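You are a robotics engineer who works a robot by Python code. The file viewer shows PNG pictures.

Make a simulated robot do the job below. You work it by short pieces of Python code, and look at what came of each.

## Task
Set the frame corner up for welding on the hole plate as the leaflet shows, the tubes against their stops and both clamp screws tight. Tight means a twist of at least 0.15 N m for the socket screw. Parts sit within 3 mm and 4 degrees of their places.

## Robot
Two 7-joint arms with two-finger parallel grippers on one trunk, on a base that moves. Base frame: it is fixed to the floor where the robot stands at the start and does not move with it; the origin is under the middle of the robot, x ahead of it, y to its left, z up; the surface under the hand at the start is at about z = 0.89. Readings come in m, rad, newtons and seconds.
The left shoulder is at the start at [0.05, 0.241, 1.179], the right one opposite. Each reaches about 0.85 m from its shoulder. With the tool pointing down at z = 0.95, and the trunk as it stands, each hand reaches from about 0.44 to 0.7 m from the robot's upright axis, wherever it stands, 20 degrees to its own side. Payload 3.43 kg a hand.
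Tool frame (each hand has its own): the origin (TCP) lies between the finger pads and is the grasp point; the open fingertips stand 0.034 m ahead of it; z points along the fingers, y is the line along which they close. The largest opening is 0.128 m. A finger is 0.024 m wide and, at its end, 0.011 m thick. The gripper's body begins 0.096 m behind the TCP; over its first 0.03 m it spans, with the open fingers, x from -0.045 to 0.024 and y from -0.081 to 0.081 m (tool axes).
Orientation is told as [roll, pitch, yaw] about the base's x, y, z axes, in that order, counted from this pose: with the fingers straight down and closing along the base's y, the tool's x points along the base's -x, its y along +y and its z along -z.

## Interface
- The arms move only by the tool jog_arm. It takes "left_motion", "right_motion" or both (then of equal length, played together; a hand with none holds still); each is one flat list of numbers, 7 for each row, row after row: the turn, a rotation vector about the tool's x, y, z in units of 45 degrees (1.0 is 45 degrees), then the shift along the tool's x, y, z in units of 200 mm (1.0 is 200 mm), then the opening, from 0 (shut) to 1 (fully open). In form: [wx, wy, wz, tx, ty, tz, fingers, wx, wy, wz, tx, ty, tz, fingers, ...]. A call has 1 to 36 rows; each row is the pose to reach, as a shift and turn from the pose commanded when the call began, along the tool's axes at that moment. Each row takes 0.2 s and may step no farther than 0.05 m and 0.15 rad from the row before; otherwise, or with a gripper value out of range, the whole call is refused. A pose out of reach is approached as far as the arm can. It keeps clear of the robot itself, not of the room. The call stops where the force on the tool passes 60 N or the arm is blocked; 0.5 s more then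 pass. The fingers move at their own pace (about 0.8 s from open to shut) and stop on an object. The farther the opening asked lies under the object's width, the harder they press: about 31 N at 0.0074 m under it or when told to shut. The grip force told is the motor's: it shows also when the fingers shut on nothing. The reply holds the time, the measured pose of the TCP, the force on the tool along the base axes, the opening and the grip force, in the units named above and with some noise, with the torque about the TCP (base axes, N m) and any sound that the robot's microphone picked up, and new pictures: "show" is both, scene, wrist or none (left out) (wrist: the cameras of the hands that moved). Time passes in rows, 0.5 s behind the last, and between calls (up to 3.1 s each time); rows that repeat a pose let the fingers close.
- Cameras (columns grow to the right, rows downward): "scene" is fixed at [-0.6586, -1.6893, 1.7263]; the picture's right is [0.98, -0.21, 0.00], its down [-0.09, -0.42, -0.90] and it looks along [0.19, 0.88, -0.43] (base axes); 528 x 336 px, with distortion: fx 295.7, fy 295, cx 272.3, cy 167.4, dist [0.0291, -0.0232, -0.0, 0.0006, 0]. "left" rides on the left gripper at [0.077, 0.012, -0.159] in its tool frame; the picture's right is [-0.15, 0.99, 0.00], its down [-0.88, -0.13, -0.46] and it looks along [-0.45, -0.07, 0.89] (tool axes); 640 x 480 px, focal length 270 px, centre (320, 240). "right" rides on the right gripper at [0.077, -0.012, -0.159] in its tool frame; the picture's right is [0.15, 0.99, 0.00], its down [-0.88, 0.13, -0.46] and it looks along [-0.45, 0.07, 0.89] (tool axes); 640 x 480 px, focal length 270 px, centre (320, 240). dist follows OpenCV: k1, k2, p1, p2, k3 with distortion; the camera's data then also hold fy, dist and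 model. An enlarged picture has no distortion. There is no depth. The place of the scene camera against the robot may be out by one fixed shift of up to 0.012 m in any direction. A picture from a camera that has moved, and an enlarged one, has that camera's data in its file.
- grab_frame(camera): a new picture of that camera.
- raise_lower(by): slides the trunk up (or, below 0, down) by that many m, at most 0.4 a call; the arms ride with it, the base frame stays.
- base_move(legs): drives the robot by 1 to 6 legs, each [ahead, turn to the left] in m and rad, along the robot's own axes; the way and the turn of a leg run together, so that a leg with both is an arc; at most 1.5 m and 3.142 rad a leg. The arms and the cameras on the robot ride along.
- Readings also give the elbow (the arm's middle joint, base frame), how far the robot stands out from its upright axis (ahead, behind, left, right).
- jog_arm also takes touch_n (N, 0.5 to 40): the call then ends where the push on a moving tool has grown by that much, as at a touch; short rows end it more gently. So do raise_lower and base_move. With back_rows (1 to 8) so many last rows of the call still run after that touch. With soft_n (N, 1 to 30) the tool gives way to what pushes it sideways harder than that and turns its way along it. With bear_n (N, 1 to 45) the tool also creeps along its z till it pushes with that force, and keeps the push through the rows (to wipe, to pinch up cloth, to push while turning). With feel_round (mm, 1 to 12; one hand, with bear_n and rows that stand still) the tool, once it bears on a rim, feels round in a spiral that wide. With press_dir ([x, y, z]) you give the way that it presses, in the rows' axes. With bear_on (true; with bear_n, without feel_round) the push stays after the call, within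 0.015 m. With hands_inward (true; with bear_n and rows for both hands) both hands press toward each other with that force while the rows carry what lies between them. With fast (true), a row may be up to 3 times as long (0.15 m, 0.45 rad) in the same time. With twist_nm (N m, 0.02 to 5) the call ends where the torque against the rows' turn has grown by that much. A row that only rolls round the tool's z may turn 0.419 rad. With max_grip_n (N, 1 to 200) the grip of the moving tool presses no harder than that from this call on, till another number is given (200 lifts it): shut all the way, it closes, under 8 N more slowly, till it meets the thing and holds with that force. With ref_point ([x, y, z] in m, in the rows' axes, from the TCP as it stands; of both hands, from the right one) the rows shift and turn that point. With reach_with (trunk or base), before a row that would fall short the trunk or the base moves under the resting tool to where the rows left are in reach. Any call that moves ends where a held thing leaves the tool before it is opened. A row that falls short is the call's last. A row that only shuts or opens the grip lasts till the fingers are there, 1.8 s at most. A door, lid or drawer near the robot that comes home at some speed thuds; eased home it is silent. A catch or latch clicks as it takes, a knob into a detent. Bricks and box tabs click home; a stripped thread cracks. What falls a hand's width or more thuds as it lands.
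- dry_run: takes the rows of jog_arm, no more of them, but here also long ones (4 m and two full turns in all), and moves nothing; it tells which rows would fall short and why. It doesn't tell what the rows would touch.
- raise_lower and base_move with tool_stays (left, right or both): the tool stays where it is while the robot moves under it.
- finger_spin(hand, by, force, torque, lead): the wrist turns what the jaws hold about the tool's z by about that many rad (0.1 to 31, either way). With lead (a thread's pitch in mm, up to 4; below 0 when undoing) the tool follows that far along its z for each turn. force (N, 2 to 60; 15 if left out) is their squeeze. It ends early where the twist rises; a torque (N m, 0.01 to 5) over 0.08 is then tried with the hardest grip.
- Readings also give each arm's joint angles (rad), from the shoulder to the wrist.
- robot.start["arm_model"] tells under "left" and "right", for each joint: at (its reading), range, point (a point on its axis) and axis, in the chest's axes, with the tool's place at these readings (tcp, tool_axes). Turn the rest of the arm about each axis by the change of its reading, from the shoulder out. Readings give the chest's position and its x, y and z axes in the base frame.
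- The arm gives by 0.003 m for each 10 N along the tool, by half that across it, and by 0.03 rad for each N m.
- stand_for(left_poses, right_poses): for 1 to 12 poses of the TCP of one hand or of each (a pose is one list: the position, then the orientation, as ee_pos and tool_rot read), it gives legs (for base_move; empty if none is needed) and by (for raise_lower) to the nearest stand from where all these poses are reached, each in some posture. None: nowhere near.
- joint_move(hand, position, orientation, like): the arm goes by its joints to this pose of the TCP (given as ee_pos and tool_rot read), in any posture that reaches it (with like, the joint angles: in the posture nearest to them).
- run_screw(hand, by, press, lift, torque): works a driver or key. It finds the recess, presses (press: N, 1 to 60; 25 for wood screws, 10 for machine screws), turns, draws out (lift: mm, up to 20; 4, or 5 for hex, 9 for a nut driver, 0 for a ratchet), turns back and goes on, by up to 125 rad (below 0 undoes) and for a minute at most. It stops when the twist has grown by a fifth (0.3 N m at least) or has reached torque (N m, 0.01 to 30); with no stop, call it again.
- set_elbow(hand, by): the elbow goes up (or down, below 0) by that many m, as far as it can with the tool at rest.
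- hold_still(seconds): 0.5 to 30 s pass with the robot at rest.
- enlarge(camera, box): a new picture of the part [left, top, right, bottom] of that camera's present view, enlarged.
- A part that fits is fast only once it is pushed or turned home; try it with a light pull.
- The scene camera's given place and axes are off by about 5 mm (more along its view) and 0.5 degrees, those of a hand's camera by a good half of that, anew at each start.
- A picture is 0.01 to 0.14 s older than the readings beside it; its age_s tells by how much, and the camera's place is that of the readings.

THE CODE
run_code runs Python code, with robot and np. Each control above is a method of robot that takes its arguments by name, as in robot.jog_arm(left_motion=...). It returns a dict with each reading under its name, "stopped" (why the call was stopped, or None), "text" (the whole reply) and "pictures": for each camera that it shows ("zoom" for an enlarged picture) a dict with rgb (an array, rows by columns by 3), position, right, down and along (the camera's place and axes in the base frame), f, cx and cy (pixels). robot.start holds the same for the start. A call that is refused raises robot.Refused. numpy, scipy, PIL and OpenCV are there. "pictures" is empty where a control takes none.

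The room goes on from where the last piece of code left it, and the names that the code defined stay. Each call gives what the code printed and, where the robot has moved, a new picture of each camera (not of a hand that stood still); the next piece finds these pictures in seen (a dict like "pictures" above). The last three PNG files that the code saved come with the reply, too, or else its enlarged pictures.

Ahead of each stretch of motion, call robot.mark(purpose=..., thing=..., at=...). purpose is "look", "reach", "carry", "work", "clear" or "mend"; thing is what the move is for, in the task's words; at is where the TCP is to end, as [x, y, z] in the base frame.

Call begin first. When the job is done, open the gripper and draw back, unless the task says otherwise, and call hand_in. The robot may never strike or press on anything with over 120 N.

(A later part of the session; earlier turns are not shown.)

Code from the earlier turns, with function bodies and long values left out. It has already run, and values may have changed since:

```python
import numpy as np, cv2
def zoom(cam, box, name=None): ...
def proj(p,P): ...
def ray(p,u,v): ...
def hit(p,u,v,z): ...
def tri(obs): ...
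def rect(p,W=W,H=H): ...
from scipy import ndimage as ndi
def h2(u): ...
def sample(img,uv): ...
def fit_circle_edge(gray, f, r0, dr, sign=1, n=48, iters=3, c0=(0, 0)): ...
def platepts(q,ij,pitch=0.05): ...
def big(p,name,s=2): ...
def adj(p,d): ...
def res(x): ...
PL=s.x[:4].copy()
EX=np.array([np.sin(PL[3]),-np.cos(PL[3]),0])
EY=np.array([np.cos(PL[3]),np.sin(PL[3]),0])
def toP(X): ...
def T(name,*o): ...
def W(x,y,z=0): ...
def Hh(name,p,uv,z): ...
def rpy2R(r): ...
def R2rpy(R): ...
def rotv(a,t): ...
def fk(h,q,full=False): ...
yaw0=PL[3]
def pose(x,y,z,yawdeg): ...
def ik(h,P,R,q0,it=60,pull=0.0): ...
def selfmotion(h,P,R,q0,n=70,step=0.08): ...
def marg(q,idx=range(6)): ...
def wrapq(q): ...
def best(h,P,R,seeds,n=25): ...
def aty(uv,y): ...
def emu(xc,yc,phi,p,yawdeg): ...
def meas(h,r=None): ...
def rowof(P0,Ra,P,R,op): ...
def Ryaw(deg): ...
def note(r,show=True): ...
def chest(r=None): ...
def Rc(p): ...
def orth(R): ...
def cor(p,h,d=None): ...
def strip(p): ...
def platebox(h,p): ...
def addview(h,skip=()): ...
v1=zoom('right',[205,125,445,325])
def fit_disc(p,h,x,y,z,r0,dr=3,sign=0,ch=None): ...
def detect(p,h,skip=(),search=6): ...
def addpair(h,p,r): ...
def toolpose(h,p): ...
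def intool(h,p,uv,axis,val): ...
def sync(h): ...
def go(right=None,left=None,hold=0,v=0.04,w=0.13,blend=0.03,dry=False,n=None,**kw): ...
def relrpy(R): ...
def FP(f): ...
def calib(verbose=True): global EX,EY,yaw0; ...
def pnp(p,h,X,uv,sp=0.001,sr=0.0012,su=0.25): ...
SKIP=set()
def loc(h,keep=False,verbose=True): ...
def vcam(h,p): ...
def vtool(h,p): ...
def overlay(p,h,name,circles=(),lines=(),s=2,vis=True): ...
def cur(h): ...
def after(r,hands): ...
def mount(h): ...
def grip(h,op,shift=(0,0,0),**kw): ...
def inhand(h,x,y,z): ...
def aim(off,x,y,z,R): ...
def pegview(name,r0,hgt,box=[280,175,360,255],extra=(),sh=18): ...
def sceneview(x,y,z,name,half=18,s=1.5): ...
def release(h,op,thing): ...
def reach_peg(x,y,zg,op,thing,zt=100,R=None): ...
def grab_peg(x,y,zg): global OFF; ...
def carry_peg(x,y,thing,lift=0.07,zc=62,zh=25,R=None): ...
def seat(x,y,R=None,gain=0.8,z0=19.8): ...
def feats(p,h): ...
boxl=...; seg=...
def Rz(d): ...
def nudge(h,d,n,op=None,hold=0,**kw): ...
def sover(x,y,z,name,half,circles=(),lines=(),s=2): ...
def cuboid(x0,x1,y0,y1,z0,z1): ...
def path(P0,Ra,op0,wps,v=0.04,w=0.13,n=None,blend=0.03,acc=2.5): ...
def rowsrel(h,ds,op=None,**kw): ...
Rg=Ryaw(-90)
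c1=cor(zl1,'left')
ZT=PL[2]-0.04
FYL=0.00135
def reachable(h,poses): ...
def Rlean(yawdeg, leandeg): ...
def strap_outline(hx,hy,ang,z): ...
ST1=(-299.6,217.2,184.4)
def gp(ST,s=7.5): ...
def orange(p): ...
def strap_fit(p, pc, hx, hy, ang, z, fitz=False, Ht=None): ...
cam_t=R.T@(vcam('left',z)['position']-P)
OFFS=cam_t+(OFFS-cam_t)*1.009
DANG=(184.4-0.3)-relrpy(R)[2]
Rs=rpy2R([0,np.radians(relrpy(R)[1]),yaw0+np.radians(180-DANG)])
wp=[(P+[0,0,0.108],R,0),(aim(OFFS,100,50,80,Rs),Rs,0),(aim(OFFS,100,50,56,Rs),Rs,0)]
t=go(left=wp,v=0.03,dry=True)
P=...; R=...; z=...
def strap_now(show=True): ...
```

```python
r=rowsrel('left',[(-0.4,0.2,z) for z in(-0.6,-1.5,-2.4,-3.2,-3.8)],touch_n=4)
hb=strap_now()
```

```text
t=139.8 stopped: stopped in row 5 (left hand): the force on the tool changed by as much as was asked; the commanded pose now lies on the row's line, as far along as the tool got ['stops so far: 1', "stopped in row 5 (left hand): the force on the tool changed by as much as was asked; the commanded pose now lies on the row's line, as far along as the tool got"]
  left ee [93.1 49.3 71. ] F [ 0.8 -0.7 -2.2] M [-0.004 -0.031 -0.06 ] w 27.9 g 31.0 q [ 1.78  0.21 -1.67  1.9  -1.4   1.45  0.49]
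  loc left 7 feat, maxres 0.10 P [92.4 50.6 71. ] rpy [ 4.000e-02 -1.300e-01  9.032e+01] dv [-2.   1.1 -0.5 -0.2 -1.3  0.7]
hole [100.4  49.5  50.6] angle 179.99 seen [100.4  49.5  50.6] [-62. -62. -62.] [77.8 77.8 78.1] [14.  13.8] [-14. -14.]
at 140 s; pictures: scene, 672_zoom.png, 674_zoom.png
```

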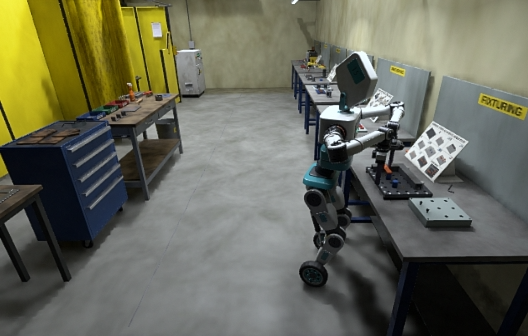

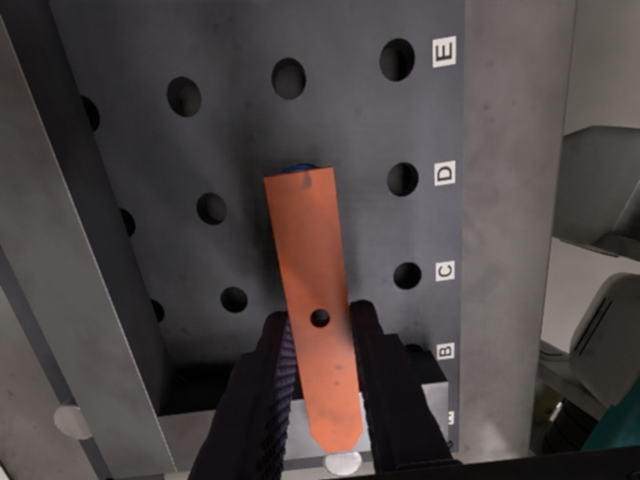

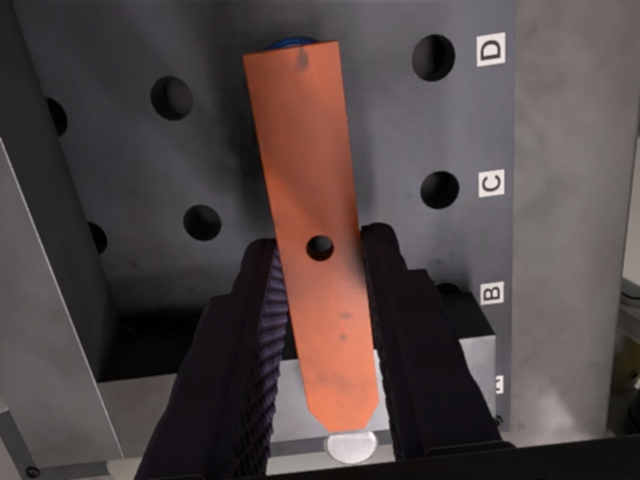

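```python
r=rowsrel('left',[(-0.3,0.55,0),(-0.3,0.55,-0.7)])
hb=strap_now()
if np.hypot(hb[0]-100,hb[1]-50)<0.55:
    release('left',0.048,'clamp strap')
    z=zoom('left',[220,90,420,320]); print(strap_fit(z,vcam('left',z),100,50,180,50))
    overlay(z,'left','a.png',circles=[(100,50,50,4.5),(150,50,40,15)],lines=[strap_outline(100,50,180,50),seg(boxl(12.5,52.5,-12.5,147.5,40))])
```

```text
t=140.5 stopped: None ['stops so far: 1']
  left ee [92.  49.7 70.3] F [ 0.3  0.6 -0.4] M [0.077 0.119 0.02 ] w 27.9 g 31.0 q [ 1.78  0.22 -1.67  1.9  -1.4   1.45  0.49]
  loc left 7 feat, maxres 0.08 P [91.6 50.8 70.9] rpy [-7.000e-02 -7.000e-02  9.028e+01] dv [-0.2  1.2 -0.8 -0.2  0.3 -1.2]
hole [99.6 49.7 50.5] angle 179.95 seen [99.7 49.7 50.5] [-62. -62. -62.] [77.7 77.7 77.9] [14.1 13.8] [-14. -14.]
t=141.6 stopped: None ['stops so far: 1']
  left ee [91.  49.7 70.2] F [-0.6 -0.4  0.6] M [ 0.002 -0.01  -0.01 ] w 47.9 g 0.0 q [ 1.77  0.22 -1.68  1.9  -1.4   1.45  0.49]
  loc left 7 feat, maxres 0.08 P [91.6 50.8 69.8] rpy [-9.00e-02 -7.00e-02  9.03e+01] dv [-0.1  0.2 -0.8  0.1  0.1 -0.7]
{'hole': array([99.4, 49.7, 50. ]), 'r': np.float64(4.43), 'e': np.float64(0.08), 'side+1': array([14.4, 14.3, 14.3, 14.3, 14.3, 14.3, 14.3, 14.3, 14.1, 14.1, 14.1]), 'side-1': array([-13.7, -13.7, -13.8, -13.8, -13.8, -13.8, -13.8, -13.8, -13.8,
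       -13.7, -13.8]), 'heel': array([-61.5, -61.5, -61.6]), 'nose': array([78.6, 78.6, 78.5])}
at 142 s; pictures: scene, left, a.png
```

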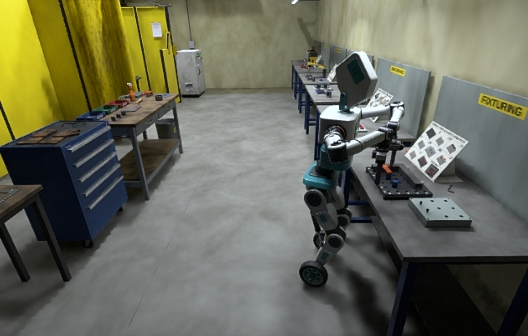

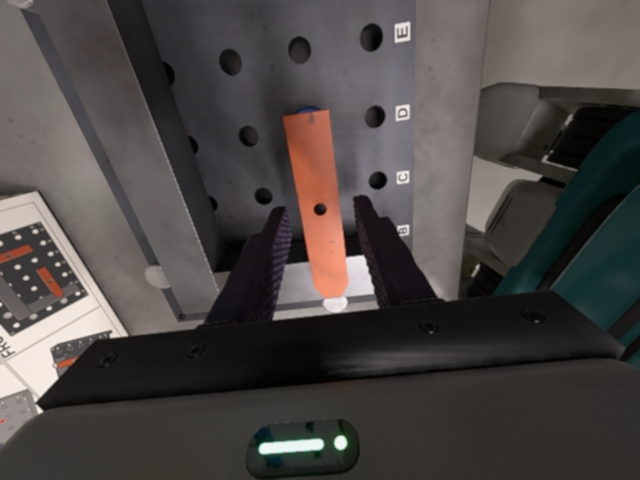

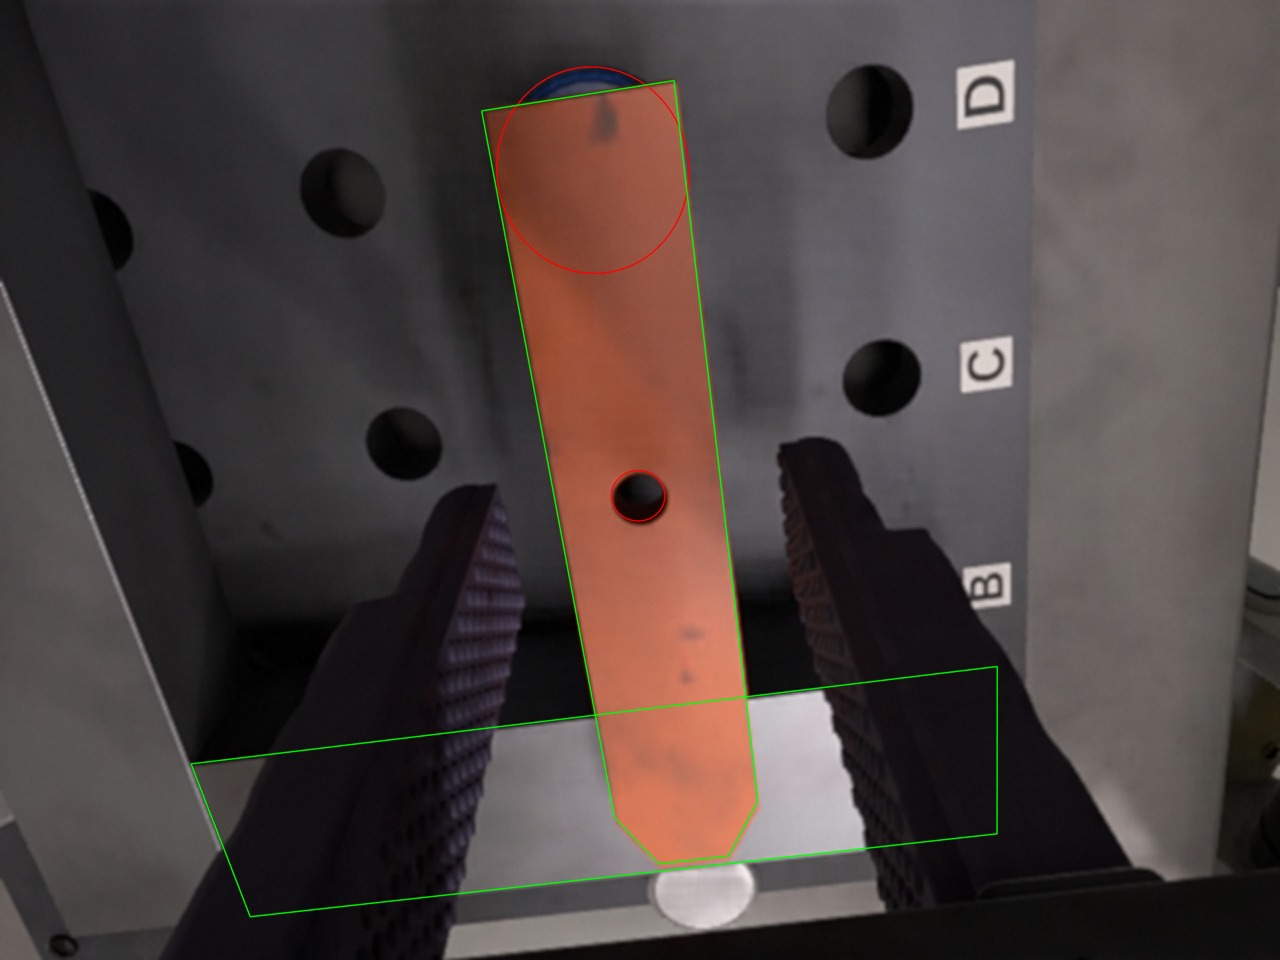

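```python
print('wall',[toP(hit(c1,*h2(uv),ZT)) for uv in((0,635),(205,958))])
ST2=(-368.8,437.5,87.1); g2=gp(ST2); print(g2)
R2=Rlean(ST2[2]+90,2.0)
P,R=cur('left'); up=P.copy(); up[2]=W(0,0,118)[2]
tipoff=np.array([0,FYL,0.028])
wp=[(up,R,0.048),(W(-385,270,112),R2,0.05),(aim(tipoff,g2[0]-3,g2[1],30,R2),R2,0.05),(aim(tipoff,g2[0],g2[1],-20,R2),R2,0.05)]
t=go(left=wp,v=0.037,blend=0.04,dry=True); print(t, len(path(P,R,0.05,wp,0.037,blend=0.04)))
ps=path(P,R,0.05,wp,0.037,blend=0.04)
def leafdist(X):
    x,y,z=toP(X); a=np.array([335.2,-36]);b=np.array([485.2,225]); t=np.clip((np.array([y,z])-a)@(b-a)/((b-a)@(b-a)),0,1)
    return np.hypot(max(-293-x,0,x-127),np.linalg.norm(np.array([y,z])-a-t*(b-a)))
BODY=np.array([[x,y,z] for x in(-.025,0,.025) for y in(-.066,.066) for z in np.arange(-.165,-.095,.01)]+[[x,y,z] for x in(.06,.1) for y in(-.015,.04) for z in(-.135,-.19)]+[[x,y,z] for x in(-.012,.012) for y in(-.045,.045) for z in(-.09,-.05,0,.03)]+[[.055*np.cos(a),.055*np.sin(a),z] for a in np.arange(0,6.28,.5) for z in(-.2,-.24,-.28)])
print([round(min(leafdist(Pp+Rr@b) for b in BODY)) for Pp,Rr,o in ps])
```

```text
wall [array([-341. ,  575.6,  -40. ]), array([-450. ,  577.7,  -40. ])]
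(np.float64(-368.4205529494247), np.float64(444.9903951788814))
every row is in reach 26
[253, 261, 260, 246, 233, 220, 207, 195, 183, 172, 161, 151, 140, 134, 137, 124, 103, 74, 48, 39, 22, 18, 17, 17, 17, 16]
at 142 s; pictures: scene
```

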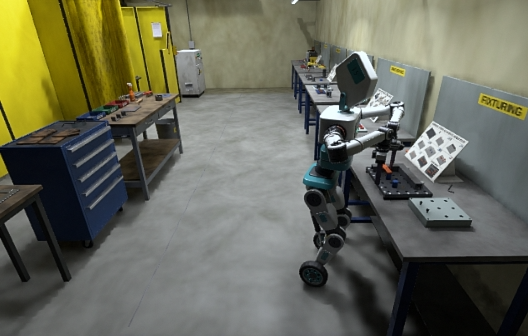

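```python
wp=[(up,R,0.048),(W(-395,270,112),R2,0.05),(aim(tipoff,g2[0]-14,g2[1],25,R2),R2,0.05),(aim(tipoff,g2[0],g2[1],-20,R2),R2,0.05)]
ps=path(P,R,0.05,wp,0.035,blend=0.04); print([round(min(leafdist(Pp+Rr@b) for b in BODY)) for Pp,Rr,o in ps])
robot.mark(purpose='reach',thing='clamp strap',at=list(aim(tipoff,g2[0],g2[1],-38,R2)))
go(left=wp,v=0.035,blend=0.04)
P,R=cur('left'); print(toP(P),relrpy(R),'tip',toP(P+R@tipoff))
z=zoom('left',[220,70,420,320]); print(strap_fit(z,vcam('left',z),*ST2,-30))
overlay(z,'left','a.png',circles=[(ST2[0],ST2[1],-30,4.5)],lines=[strap_outline(*ST2,-30)])
```

```text
[253, 261, 261, 247, 235, 222, 210, 199, 188, 177, 166, 156, 146, 138, 138, 136, 122, 103, 76, 55, 50, 31, 28, 24, 20, 17, 16]
t=147.4 stopped: None ['stops so far: 1']
  left ee [-369.   445.4    6.7] F [-0.9 -0.2  0. ] M [0.057 0.022 0.   ] w 50.4 g 0.1 q [ 1.56  0.95 -1.73  0.71 -1.41  1.45  0.09]
no features
[-368.2  443.5    7.5] [  2.05  -0.21 177.03] tip [-365.8  443.3  -20.4]
{'hole': array([-367.2,  437. ,  -30. ]), 'r': np.float64(4.28), 'e': np.float64(0.1), 'side+1': array([12.3, 12.4, 12.5, 12.3, 12.4, 12.5, 12.4, 12.4, 12.2, 12.2, 12.1]), 'side-1': array([-15.6, -15.6, -15.7, -15.7, -15.8, -15.8, -15.8, -15.7, -15.9,
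       -15.8, -16. ]), 'heel': array([-62.4, -62.5, -62.2]), 'nose': array([77.8, 77.8, 77.8])}
at 147 s; pictures: scene, left, a.png
```

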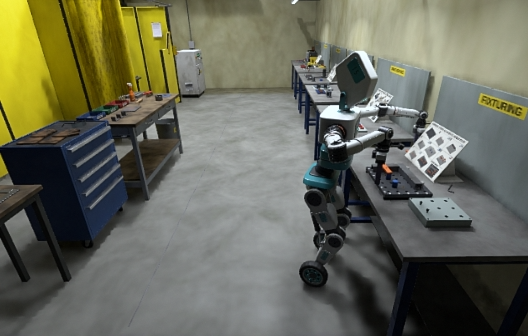

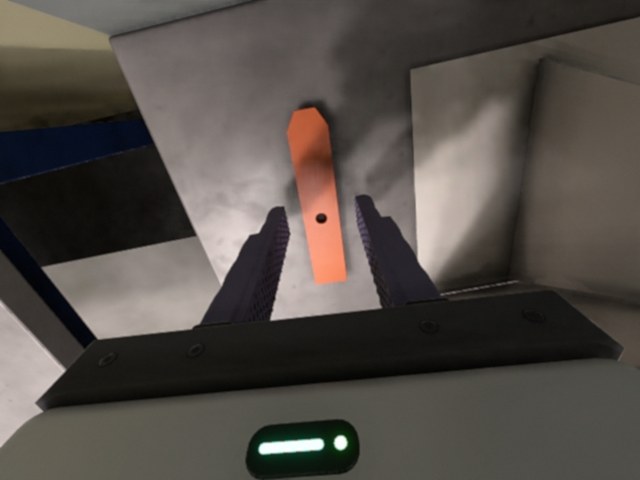

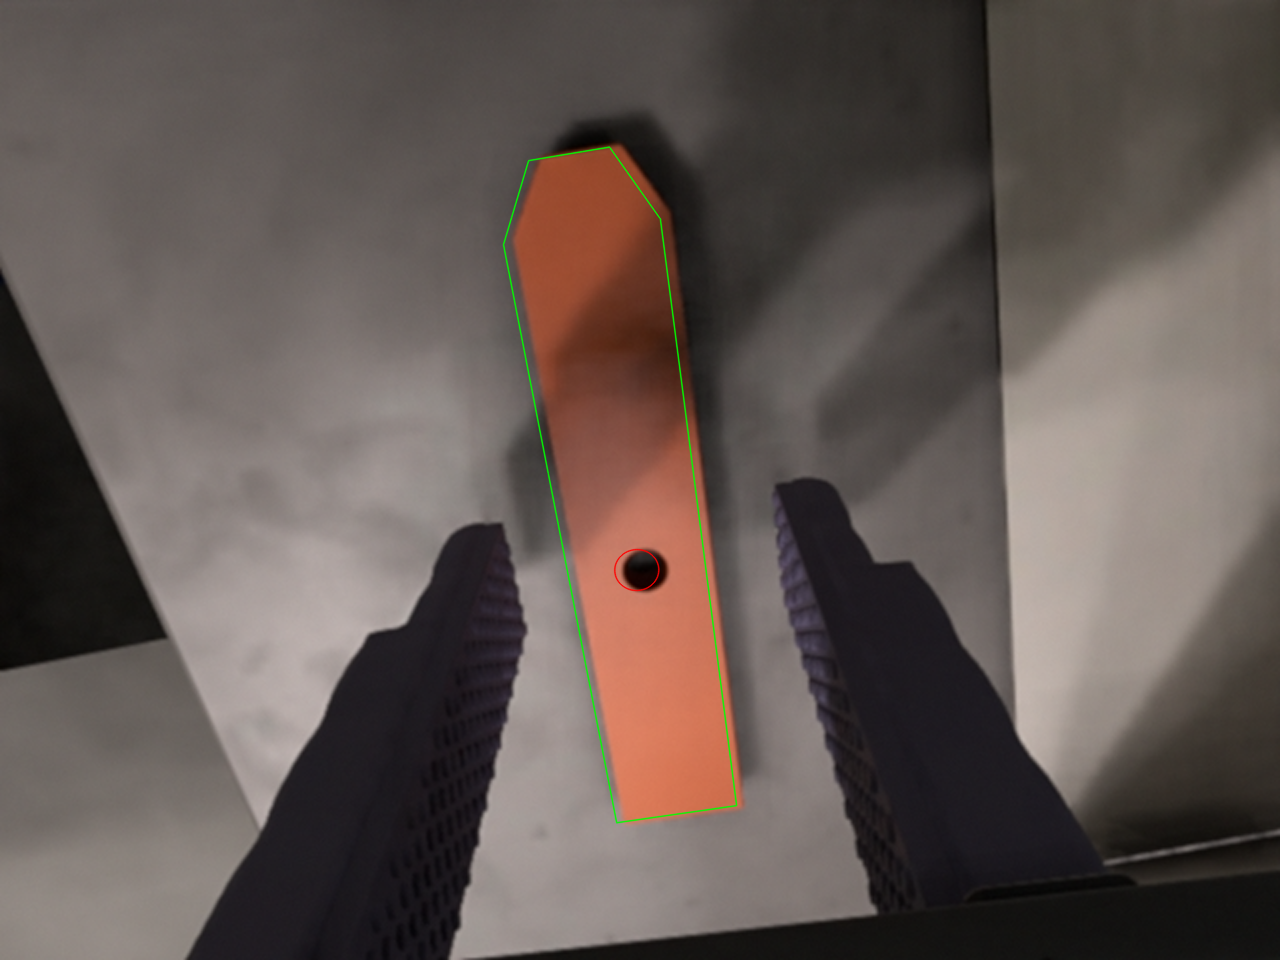

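```python
r=rowsrel('left',[(-0.7,0.8,z) for z in(-3,-7,-11,-14,-16,-17)],touch_n=3)
P,R=cur('left'); tip=toP(P+R@tipoff); z=zoom('left',[220,70,420,320]); f=strap_fit(z,vcam('left',z),-367.2,437,87.1,-30); print(tip,f['hole'],f['heel'],f['nose'])
dx=f['hole'][0]+0.35-tip[0]
grip('left',0,shift=(0.7*dx if abs(dx)>0.6 else 0,0,0))
P,R=cur('left'); print(toP(P),relrpy(R)); z=zoom('left',[220,70,420,320]); f=strap_fit(z,vcam('left',z),-367.2,437,87.1,-30); print(f)
overlay(z,'left','a.png',circles=[(*f['hole'],4.5)],lines=[strap_outline(*f['hole'][:2],87.1,-30)])
```

```text
t=148.8 stopped: None ['stops so far: 1']
  left ee [-370.9  445.7   -9.2] F [ 1.4 -0.4 -0.4] M [ 0.002 -0.01  -0.02 ] w 50.4 g 0.0 q [ 1.52  0.94 -1.72  0.69 -1.4   1.42  0.08]
no features
[-367.8  444.5  -36.8] [-368.2  438.1  -30. ] [-60.8 -60.8 -60.8] [79. 79. 79.]
t=149.8 stopped: None ['stops so far: 1']
  left ee [-370.6  445.8   -9.1] F [0.6 0.2 0.5] M [-0.057  0.029  0.01 ] w 27.9 g 31.1 q [ 1.52  0.94 -1.72  0.69 -1.4   1.42  0.08]
no features
[-369.8  444.8   -8.8] [ 2.05e+00 -1.00e-01  1.77e+02]
{'hole': array([-368.3,  438. ,  -30. ]), 'r': np.float64(4.27), 'e': np.float64(0.12), 'side+1': array([15.3, 15.3, 15.3, 15.2, 15.3, 15.3, 15.3, 15.2, 15. , 15. , 15. ]), 'side-1': array([-12.6, -12.7, -12.7, -12.8, -12.8, -12.8, -12.8, -12.8, -13. ,
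       -13. , -13.1]), 'heel': array([-60.7, -60.7, -60.7]), 'nose': array([79., 79., 79.])}
at 150 s; pictures: scene, left, a.png
```

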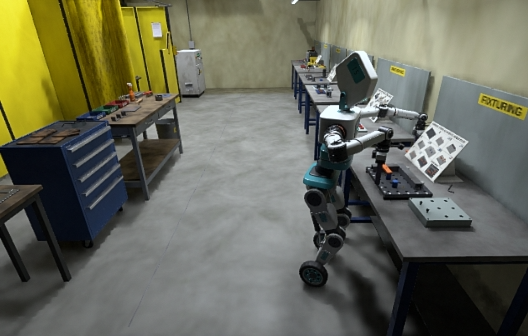

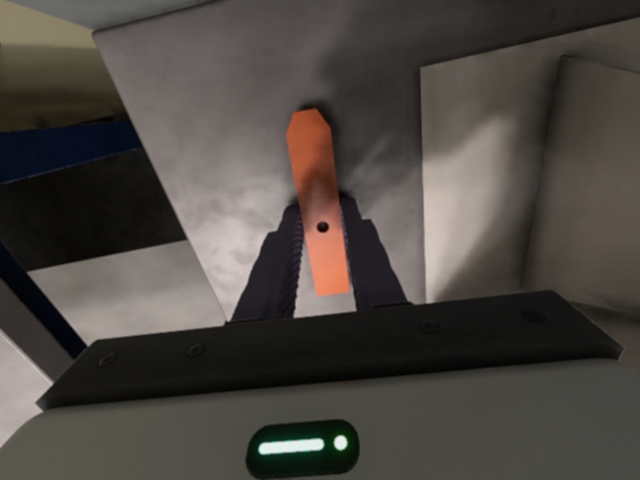

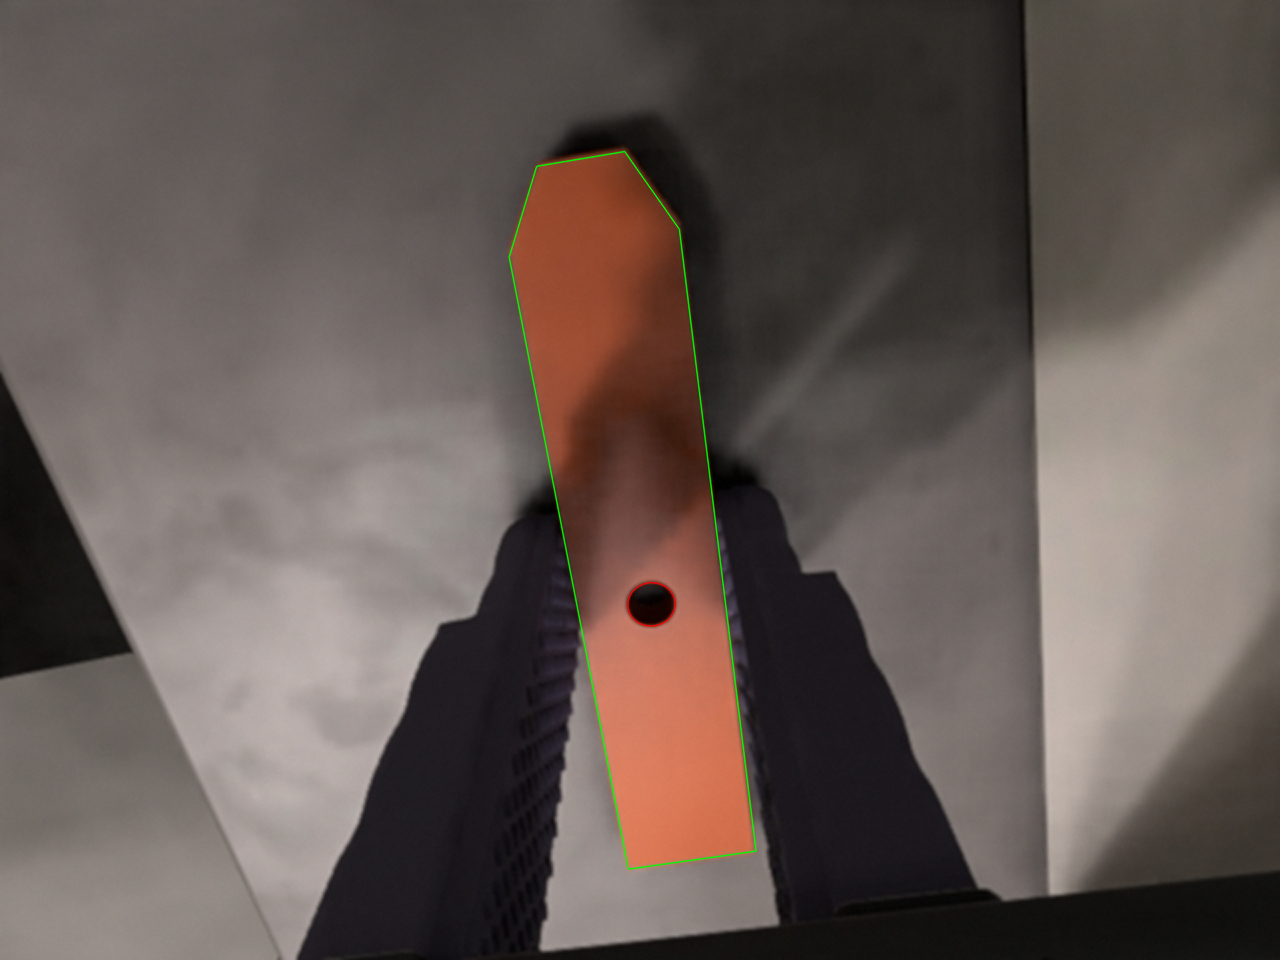

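```python
P,R=cur('left')
OFFS=R.T@(W(*f['hole'])-P); cam_t=R.T@(vcam('left',z)['position']-P); OFFS=cam_t+(OFFS-cam_t)*1.002; print('hole top in tool',OFFS*1000)
DANG=(87.1-0.15)-relrpy(R)[2]
Rs=rpy2R([0,np.radians(relrpy(R)[1]),yaw0+np.radians(90-DANG)]); print(relrpy(Rs))
wp=[(W(-381,444,45),R,0),(W(-390,255,105),R,0),(aim(OFFS,250,100,85,Rs),Rs,0),(aim(OFFS,250,100,56,Rs),Rs,0)]
ps=path(P,R,0,wp,0.033,blend=0.04); print(len(ps),[round(min(leafdist(Pp+Rr@b) for b in BODY)) for Pp,Rr,o in ps])
t=go(left=wp,v=0.033,blend=0.04,dry=True); print(t)
if t.startswith('every'):
    robot.mark(purpose='carry',thing='clamp strap',at=list(aim(OFFS,250,100,50,Rs)))
    KEEP=True; go(left=wp,v=0.033,blend=0.04); KEEP=False
    hb=strap_now(); P,R=cur('left')
    z=zoom('left',[220,70,420,320])
    overlay(z,'left','a.png',circles=[(*hb,4.5),(250,50,40,15)],lines=[strap_outline(hb[0],hb[1],relrpy(R)[2]+DANG,hb[2]),seg(boxl(12.5,282.5,147.5,187.5,40))])
```

```text
hole top in tool [-6.84185156  1.11816087 21.59824608]
[ 0.0000e+00 -1.0000e-01 -1.7995e+02]
32 [17, 21, 25, 31, 45, 55, 78, 105, 123, 128, 134, 138, 143, 149, 156, 163, 169, 176, 182, 189, 196, 202, 209, 216, 222, 229, 237, 247, 252, 248, 245, 244]
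every row is in reach
t=156.5 stopped: None ['stops so far: 1']
  left ee [249.3 106.6  74.7] F [ 1.1  0.6 -2.2] M [-0.02  -0.004  0.01 ] w 27.9 g 31.1 q [ 1.74 -0.26 -1.7   1.   -1.34  1.51  1.64]
  loc left 7 feat, maxres 0.28 P [248.3 108.1  73.9] rpy [-1.5000e-01 -9.0000e-02 -1.7961e+02] dv [ 0.5  0.4 -0.7  0.4  0.5 -0.4]
hole [249.4 101.3  52.3] angle -269.66 seen [249.3 101.6  52.3] [-62.  -62.4 -62.4] [78.2 78.2 78.2] [14.3 13.9] [-14.  -14.1]
at 157 s; pictures: scene, left, a.png
```

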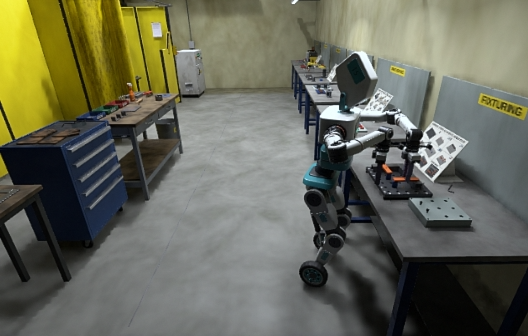

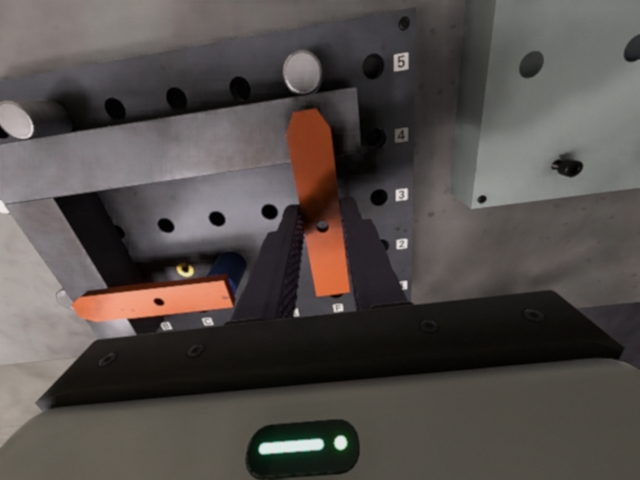

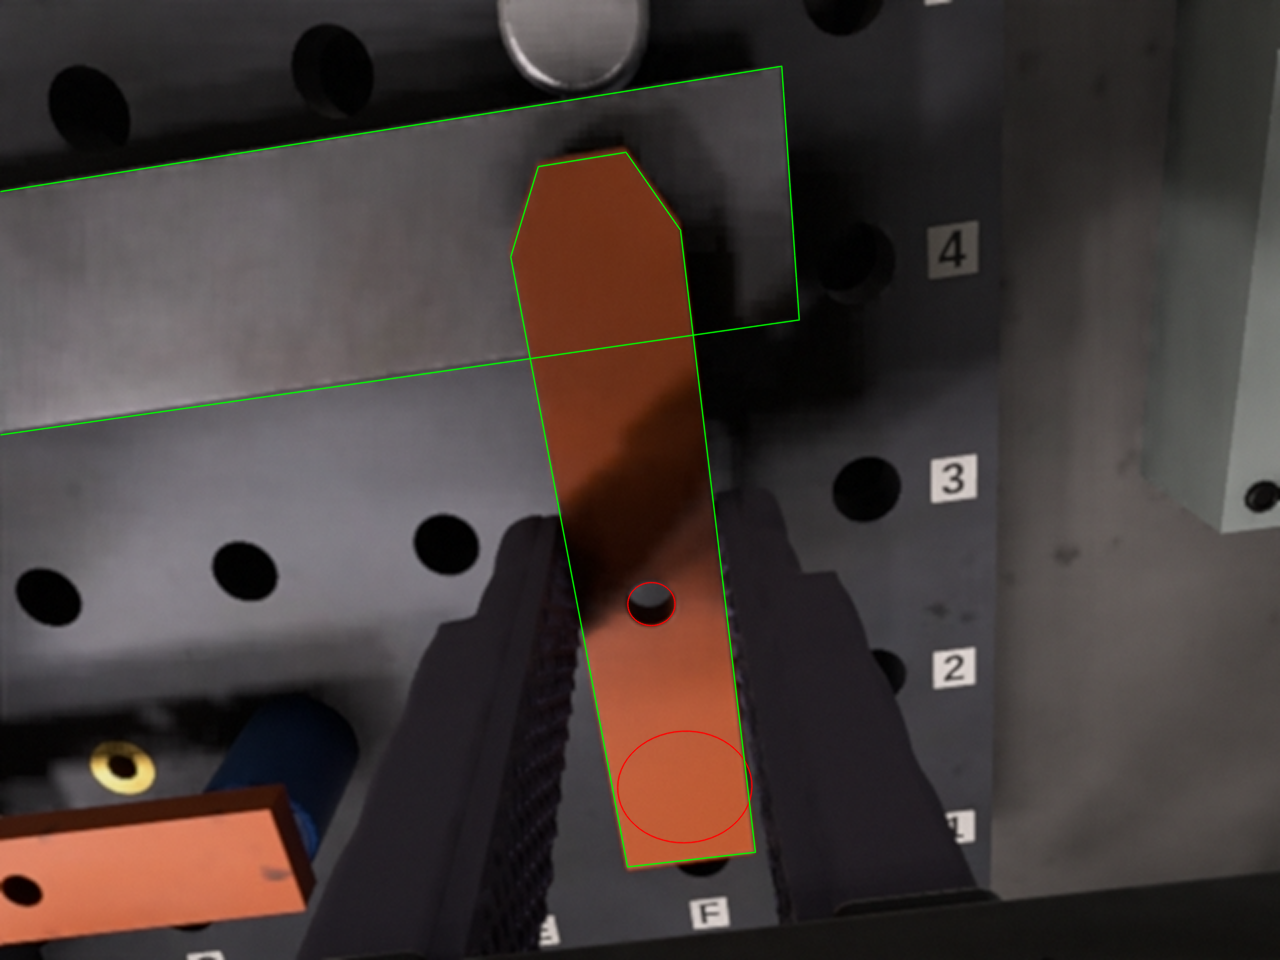

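```python
OFFS=cam_t+(OFFS-cam_t)*0.9967
r=rowsrel('left',[(0.3,-0.6,-0.4),(0.4,-1.1,-1.0)])
hb=strap_now()
```

```text
t=157.3 stopped: None ['stops so far: 1']
  left ee [247.9 105.8  74.1] F [ 0.   0.8 -2.9] M [ 0.016 -0.027  0.   ] w 27.9 g 30.7 q [ 1.74 -0.26 -1.7   1.01 -1.34  1.51  1.64]
  loc left 6 feat, maxres 0.12 P [247.2 106.7  74.4] rpy [-4.000e-02 -9.000e-02 -1.796e+02] dv [-1.3 -0.  -0.5  0.2 -1.9  0.3]
hole [248.4 100.1  53.4] angle -269.65 seen [248.2 100.4  53.4] [-61.7 -62.1 -62.1] [78. 78. 78.] [14.3 13.9] [-13.9 -14. ]
at 157 s; pictures: scene, 735_zoom.png, 737_zoom.png
```

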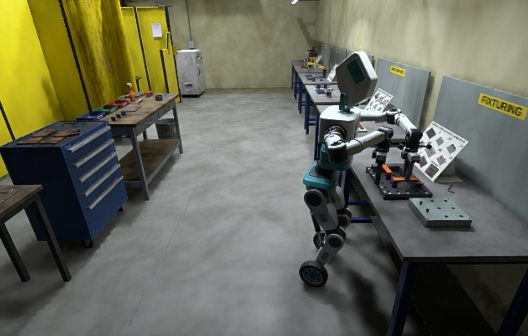

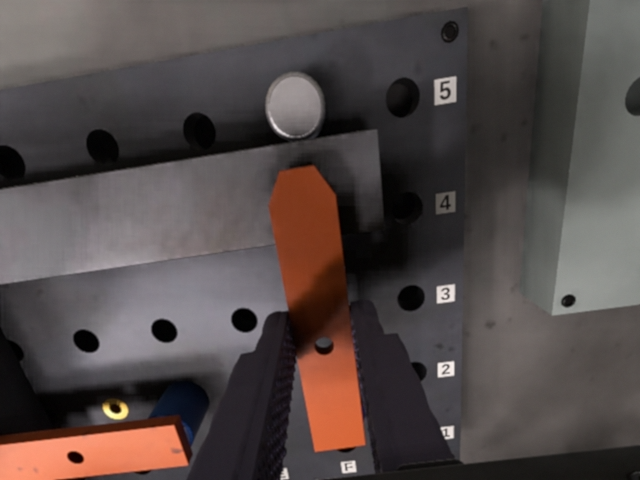

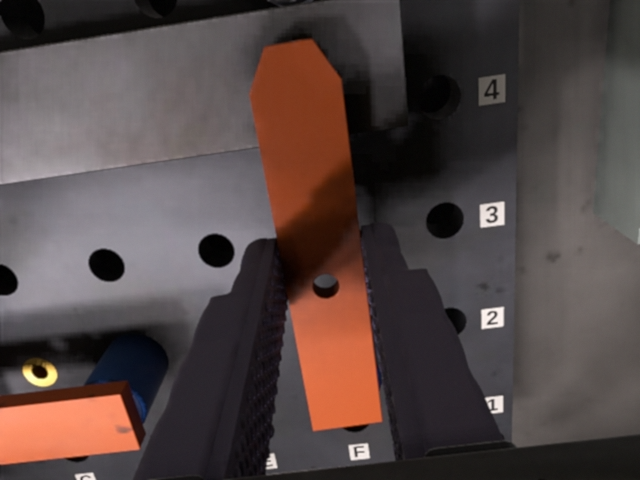

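```python
r=rowsrel('left',[(0.8,0,-0.8),(1.4,-0.1,-1.6),(1.4,-0.1,-2.0)])
hb=strap_now()
```

```text
t=158.1 stopped: None ['stops so far: 1']
  left ee [250.3 105.9  72.7] F [-0.4  1.7 -3. ] M [0.   0.   0.04] w 27.9 g 31.0 q [ 1.73 -0.27 -1.71  0.99 -1.34  1.51  1.64]
  loc left 9 feat, maxres 0.25 P [249.4 107.   73.3] rpy [-1.9000e-01 -1.3000e-01 -1.7963e+02] dv [-0.4  0.7 -0.5  0.2 -0.3 -0.1]
hole [250.5 100.4  52.4] angle -269.68 seen [250.4 100.7  52.4] [-61.6 -62.1 -62.2] [78. 78. 78.] [14.2 13.9] [-14.  -14.1]
at 158 s; pictures: scene, 743_zoom.png, 745_zoom.png
```

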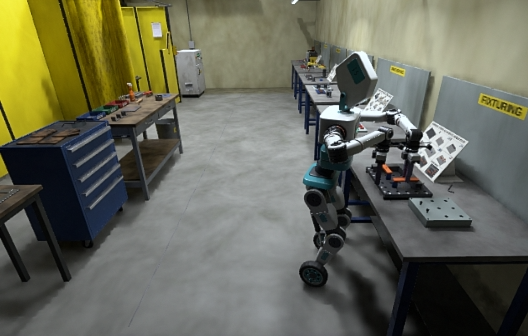

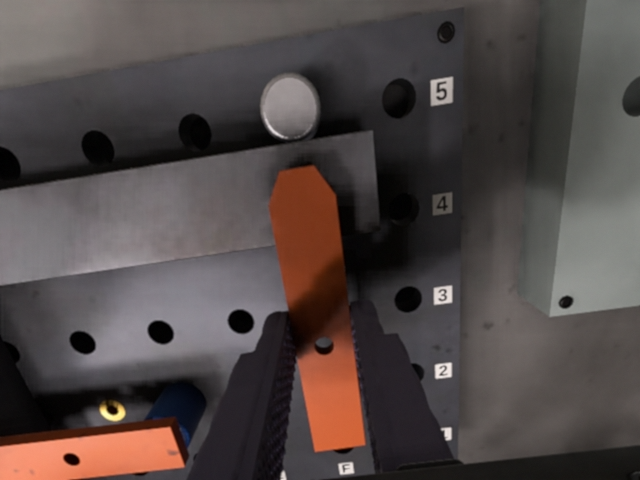

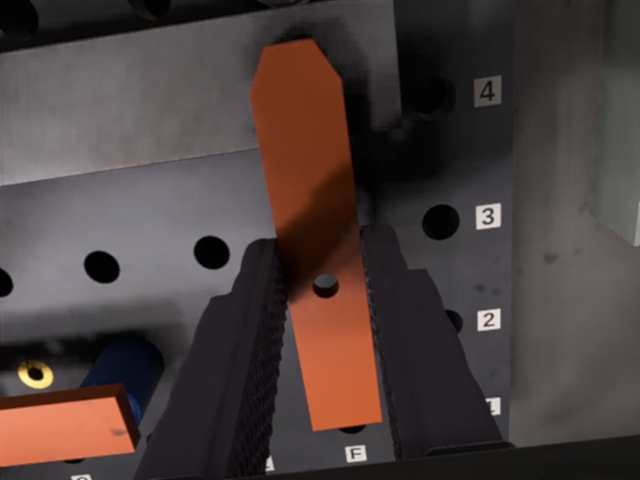

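```python
r=rowsrel('left',[(-0.3,-0.35,z) for z in(-0.7,-1.5,-2.3,-3.0,-3.6)],touch_n=4)
hb=strap_now()
```

```text
t=159.6 stopped: stopped in row 5 (left hand): the force on the tool changed by as much as was asked; the commanded pose now lies on the row's line, as far along as the tool got ['stops so far: 1', "stopped in row 5 (left hand): the force on the tool changed by as much as was asked; the commanded pose now lies on the row's line, as far along as the tool got"]
  left ee [251.7 106.4  71.6] F [-1.   0.3 -2.3] M [-0.013 -0.034  0.02 ] w 27.9 g 30.8 q [ 1.73 -0.27 -1.71  0.99 -1.34  1.51  1.64]
  loc left 5 feat, maxres 0.09 P [249.5 106.7  71.9] rpy [-1.8000e-01 -5.0000e-02 -1.7964e+02] dv [ 1.5  1.  -1.5  0.2  0.4  1.4]
hole [250.6 100.1  50.9] angle -269.69 seen [250.5 100.4  50.9] [-61.5 -62.1 -62.1] [78.  77.9 77.9] [14.2 13.9] [-14. -14.]
at 160 s; pictures: scene, 751_zoom.png, 753_zoom.png
```

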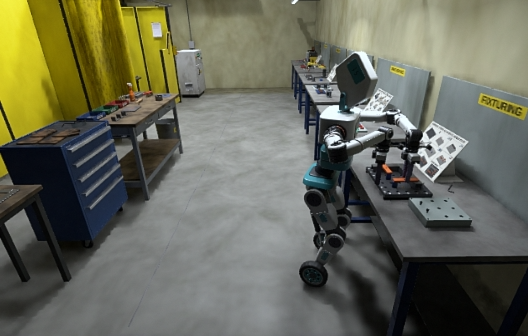

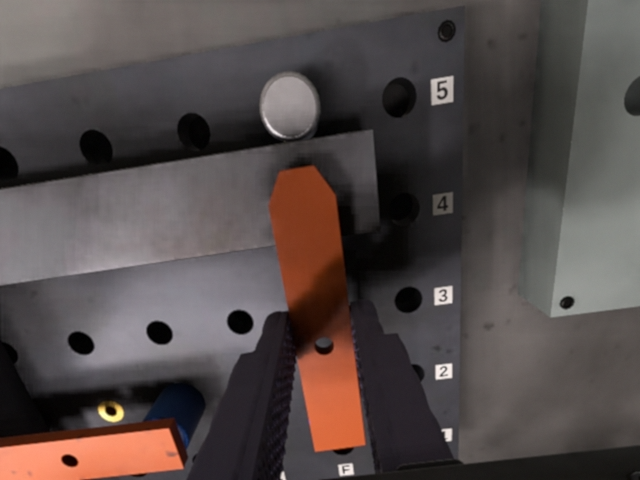

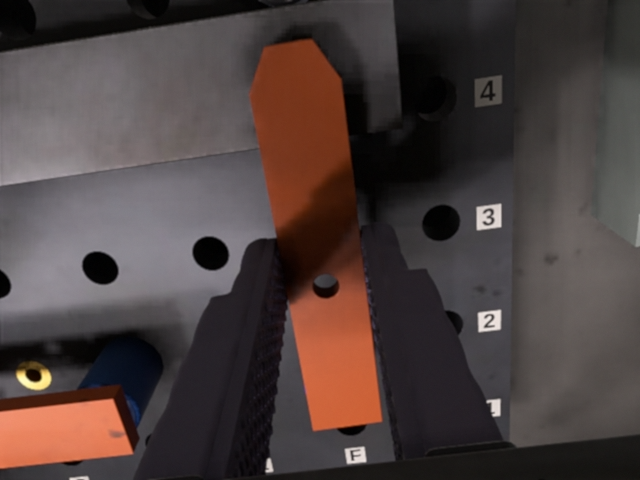

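```python
r=rowsrel('left',[(-0.25,0,-0.3),(-0.25,0,-0.9)])
hb=strap_now()
if np.hypot(hb[0]-250,hb[1]-100)<0.7:
    release('left',0.048,'clamp strap')
    z=zoom('left',[220,70,420,320]); print(strap_fit(z,vcam('left',z),250,100,90,50))
    overlay(z,'left','a.png',circles=[(250,100,50,4.5),(250,50,40,15)],lines=[strap_outline(250,100,90,50),seg(boxl(12.5,282.5,147.5,187.5,40))])
```

```text
t=160.0 stopped: None ['stops so far: 1']
  left ee [249.9 105.4  72.1] F [ 0.6  0.3 -0.4] M [ 0.033 -0.105  0.   ] w 27.9 g 30.6 q [ 1.73 -0.26 -1.71  1.   -1.34  1.5   1.64]
  loc left 8 feat, maxres 0.13 P [248.9 106.6  71.9] rpy [ 2.0000e-02 -4.0000e-02 -1.7962e+02] dv [ 0.2  0.8  0.5 -0.2 -0.4  0.8]
hole [250.1 100.   50.9] angle -269.67 seen [250.  100.3  50.9] [-61.5 -62.1 -62. ] [78.  77.9 77.9] [14.2 13.9] [-14. -14.]
t=161.2 stopped: None ['stops so far: 1']
  left ee [249.5 106.   70.3] F [ 0.6  0.1 -0.3] M [-0.013 -0.034  0.   ] w 47.9 g 0.1 q [ 1.73 -0.26 -1.71  1.   -1.34  1.5   1.64]
  loc left 7 feat, maxres 0.33 P [248.8 106.6  70.6] rpy [-1.0000e-02 -8.0000e-02 -1.7962e+02] dv [-0.2 -0.3 -1.1  0.7  0.   0.4]
{'hole': array([249.9, 100.1,  50. ]), 'r': np.float64(4.44), 'e': np.float64(0.07), 'side+1': array([13.9, 14.1, 14. , 14. , 14. , 14.1, 14.2, 14.1, 14.3, 14.4, 14.4]), 'side-1': array([-14.2, -14.2, -14.2, -14.2, -14.2, -14.1, -14. , -14.1, -13.7,
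       -13.7, -13.6]), 'heel': array([-62.2, -62.6, -62.1]), 'nose': array([78. , 78.1, 78. ])}
at 161 s; pictures: scene, left, a.png
```

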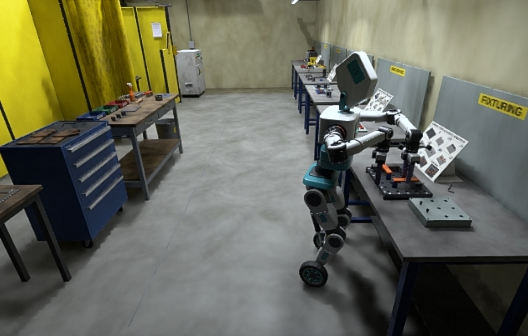

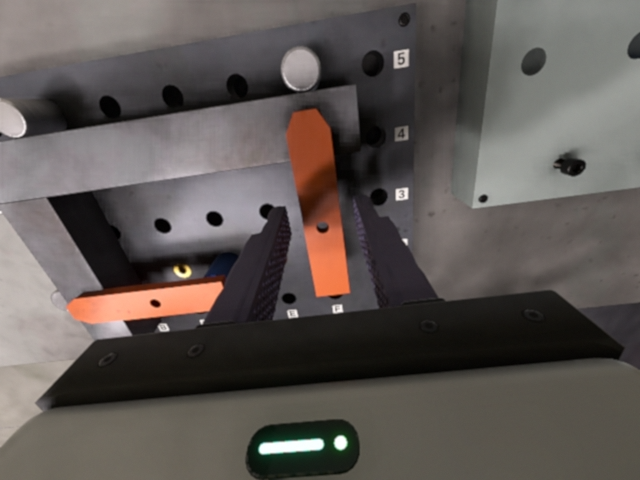

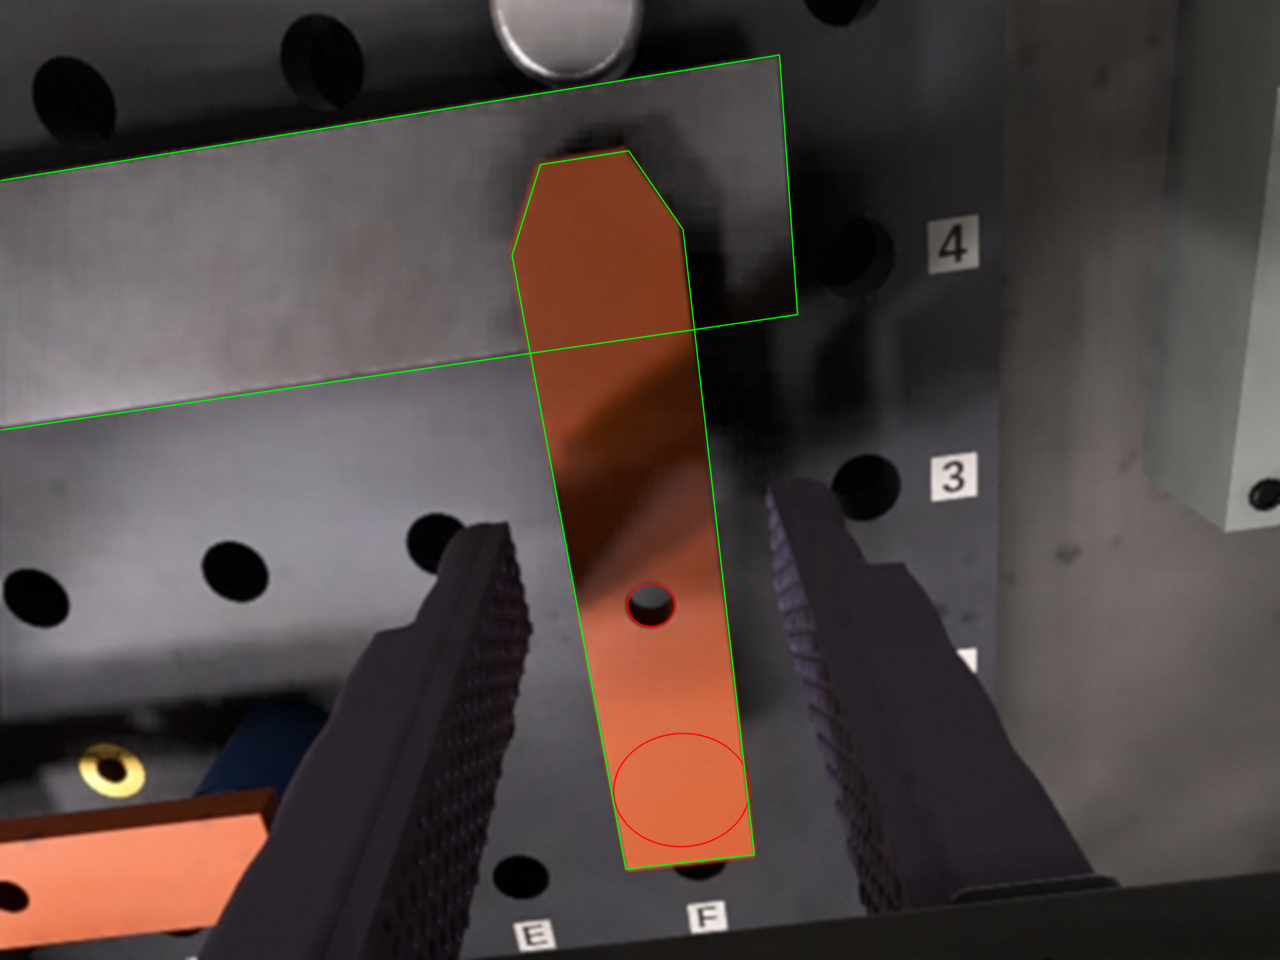

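```python
for z_ in(0.0275,0.0285):
    a=[intool('right',v1,h2(uv),2,z_)*1000 for uv in((191,314),(1033,432),(192,459),(990,565))]; print(z_,np.mean(a,0).round(2),(a[1]-a[0]).round(1))
FC=np.mean([intool('right',v1,h2(uv),2,0.028) for uv in((191,314),(1033,432),(192,459),(990,565))],0); FC[2]=0; print(FC)
SKIP|={(3,1),(5,1)}
loc('right')
PL_,RL_=cur('left'); up=PL_.copy(); up[2]=W(0,0,135)[2]
wl=[(up,RL_,0.048),(W(-140,120,135),Ryaw(180),0.048)]
wr=[(aim(FC,445.4,110.1,105,Rg),Rg,0.032),(aim(FC,445.4,110.1,47,Rg),Rg,0.032)]
t=go(right=wr,left=wl,dry=True); print(t)
if t.startswith('every'):
    robot.mark(purpose='reach',thing='clamp screw',at=list(W(445.4,110.1,44.5)))
    go(right=wr,left=wl)
    z=zoom('right',[285,180,355,250]); overlay(z,'right','a.png',circles=[(445.4,110.1,zz,6.5) for zz in(22.5,14.5)]+[(445.4,110.1,5,4)])
    sover(445,110,20,'b.png',10,[(445.4,110.1,zz,6.5) for zz in(22.5,14.5)])
```

```text
0.0275 [ 0.48 -0.08 27.5 ] [1.000e-01 1.297e+02 0.000e+00]
0.0285 [ 0.06 -0.03 28.5 ] [1.000e-01 1.304e+02 0.000e+00]
[ 2.70855381e-04 -5.52772337e-05  0.00000000e+00]
  loc right 5 feat, maxres 0.05 P [349.1 -90.  118.8] rpy [-3.0000e-02  4.0000e-02  1.5737e+02] dv [ 0.3  0.7  0.1 -0.2 -0.2  0.5]
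every row is in reach
t=165.8 stopped: None ['stops so far: 1']
  right ee [445.8 110.5  47.8] F [-0.2 -0.1 -0.3] M [0.02  0.004 0.01 ] w 32.0 g 0.0 q [ 1.7   0.84 -1.75  1.41 -1.47  1.5  -1.4 ]
  loc right 5 feat, maxres 0.14 P [447.7 111.5  46.9] rpy [-3.000e-02  1.000e-01 -8.981e+01] dv [-0.2  0.8  0.5 -0.5  0.2  0.7]
  left ee [-140.1  120.3  137.3] F [ 0.9 -0.6  0.6] M [-0.006 -0.022  0.01 ] w 47.9 g 0.2 q [ 1.91  1.08 -1.58  2.3  -1.26  1.68  1.63]
  loc left 2 feat, maxres 0.06 P [-140.2  121.5  136. ] rpy [-7.0000e-02  2.3000e-01  1.7988e+02] dv [-0.4  1.3 -0.1 -0.4 -0.3  0.4]
at 166 s; pictures: scene, right, left, a.png, b.png
```

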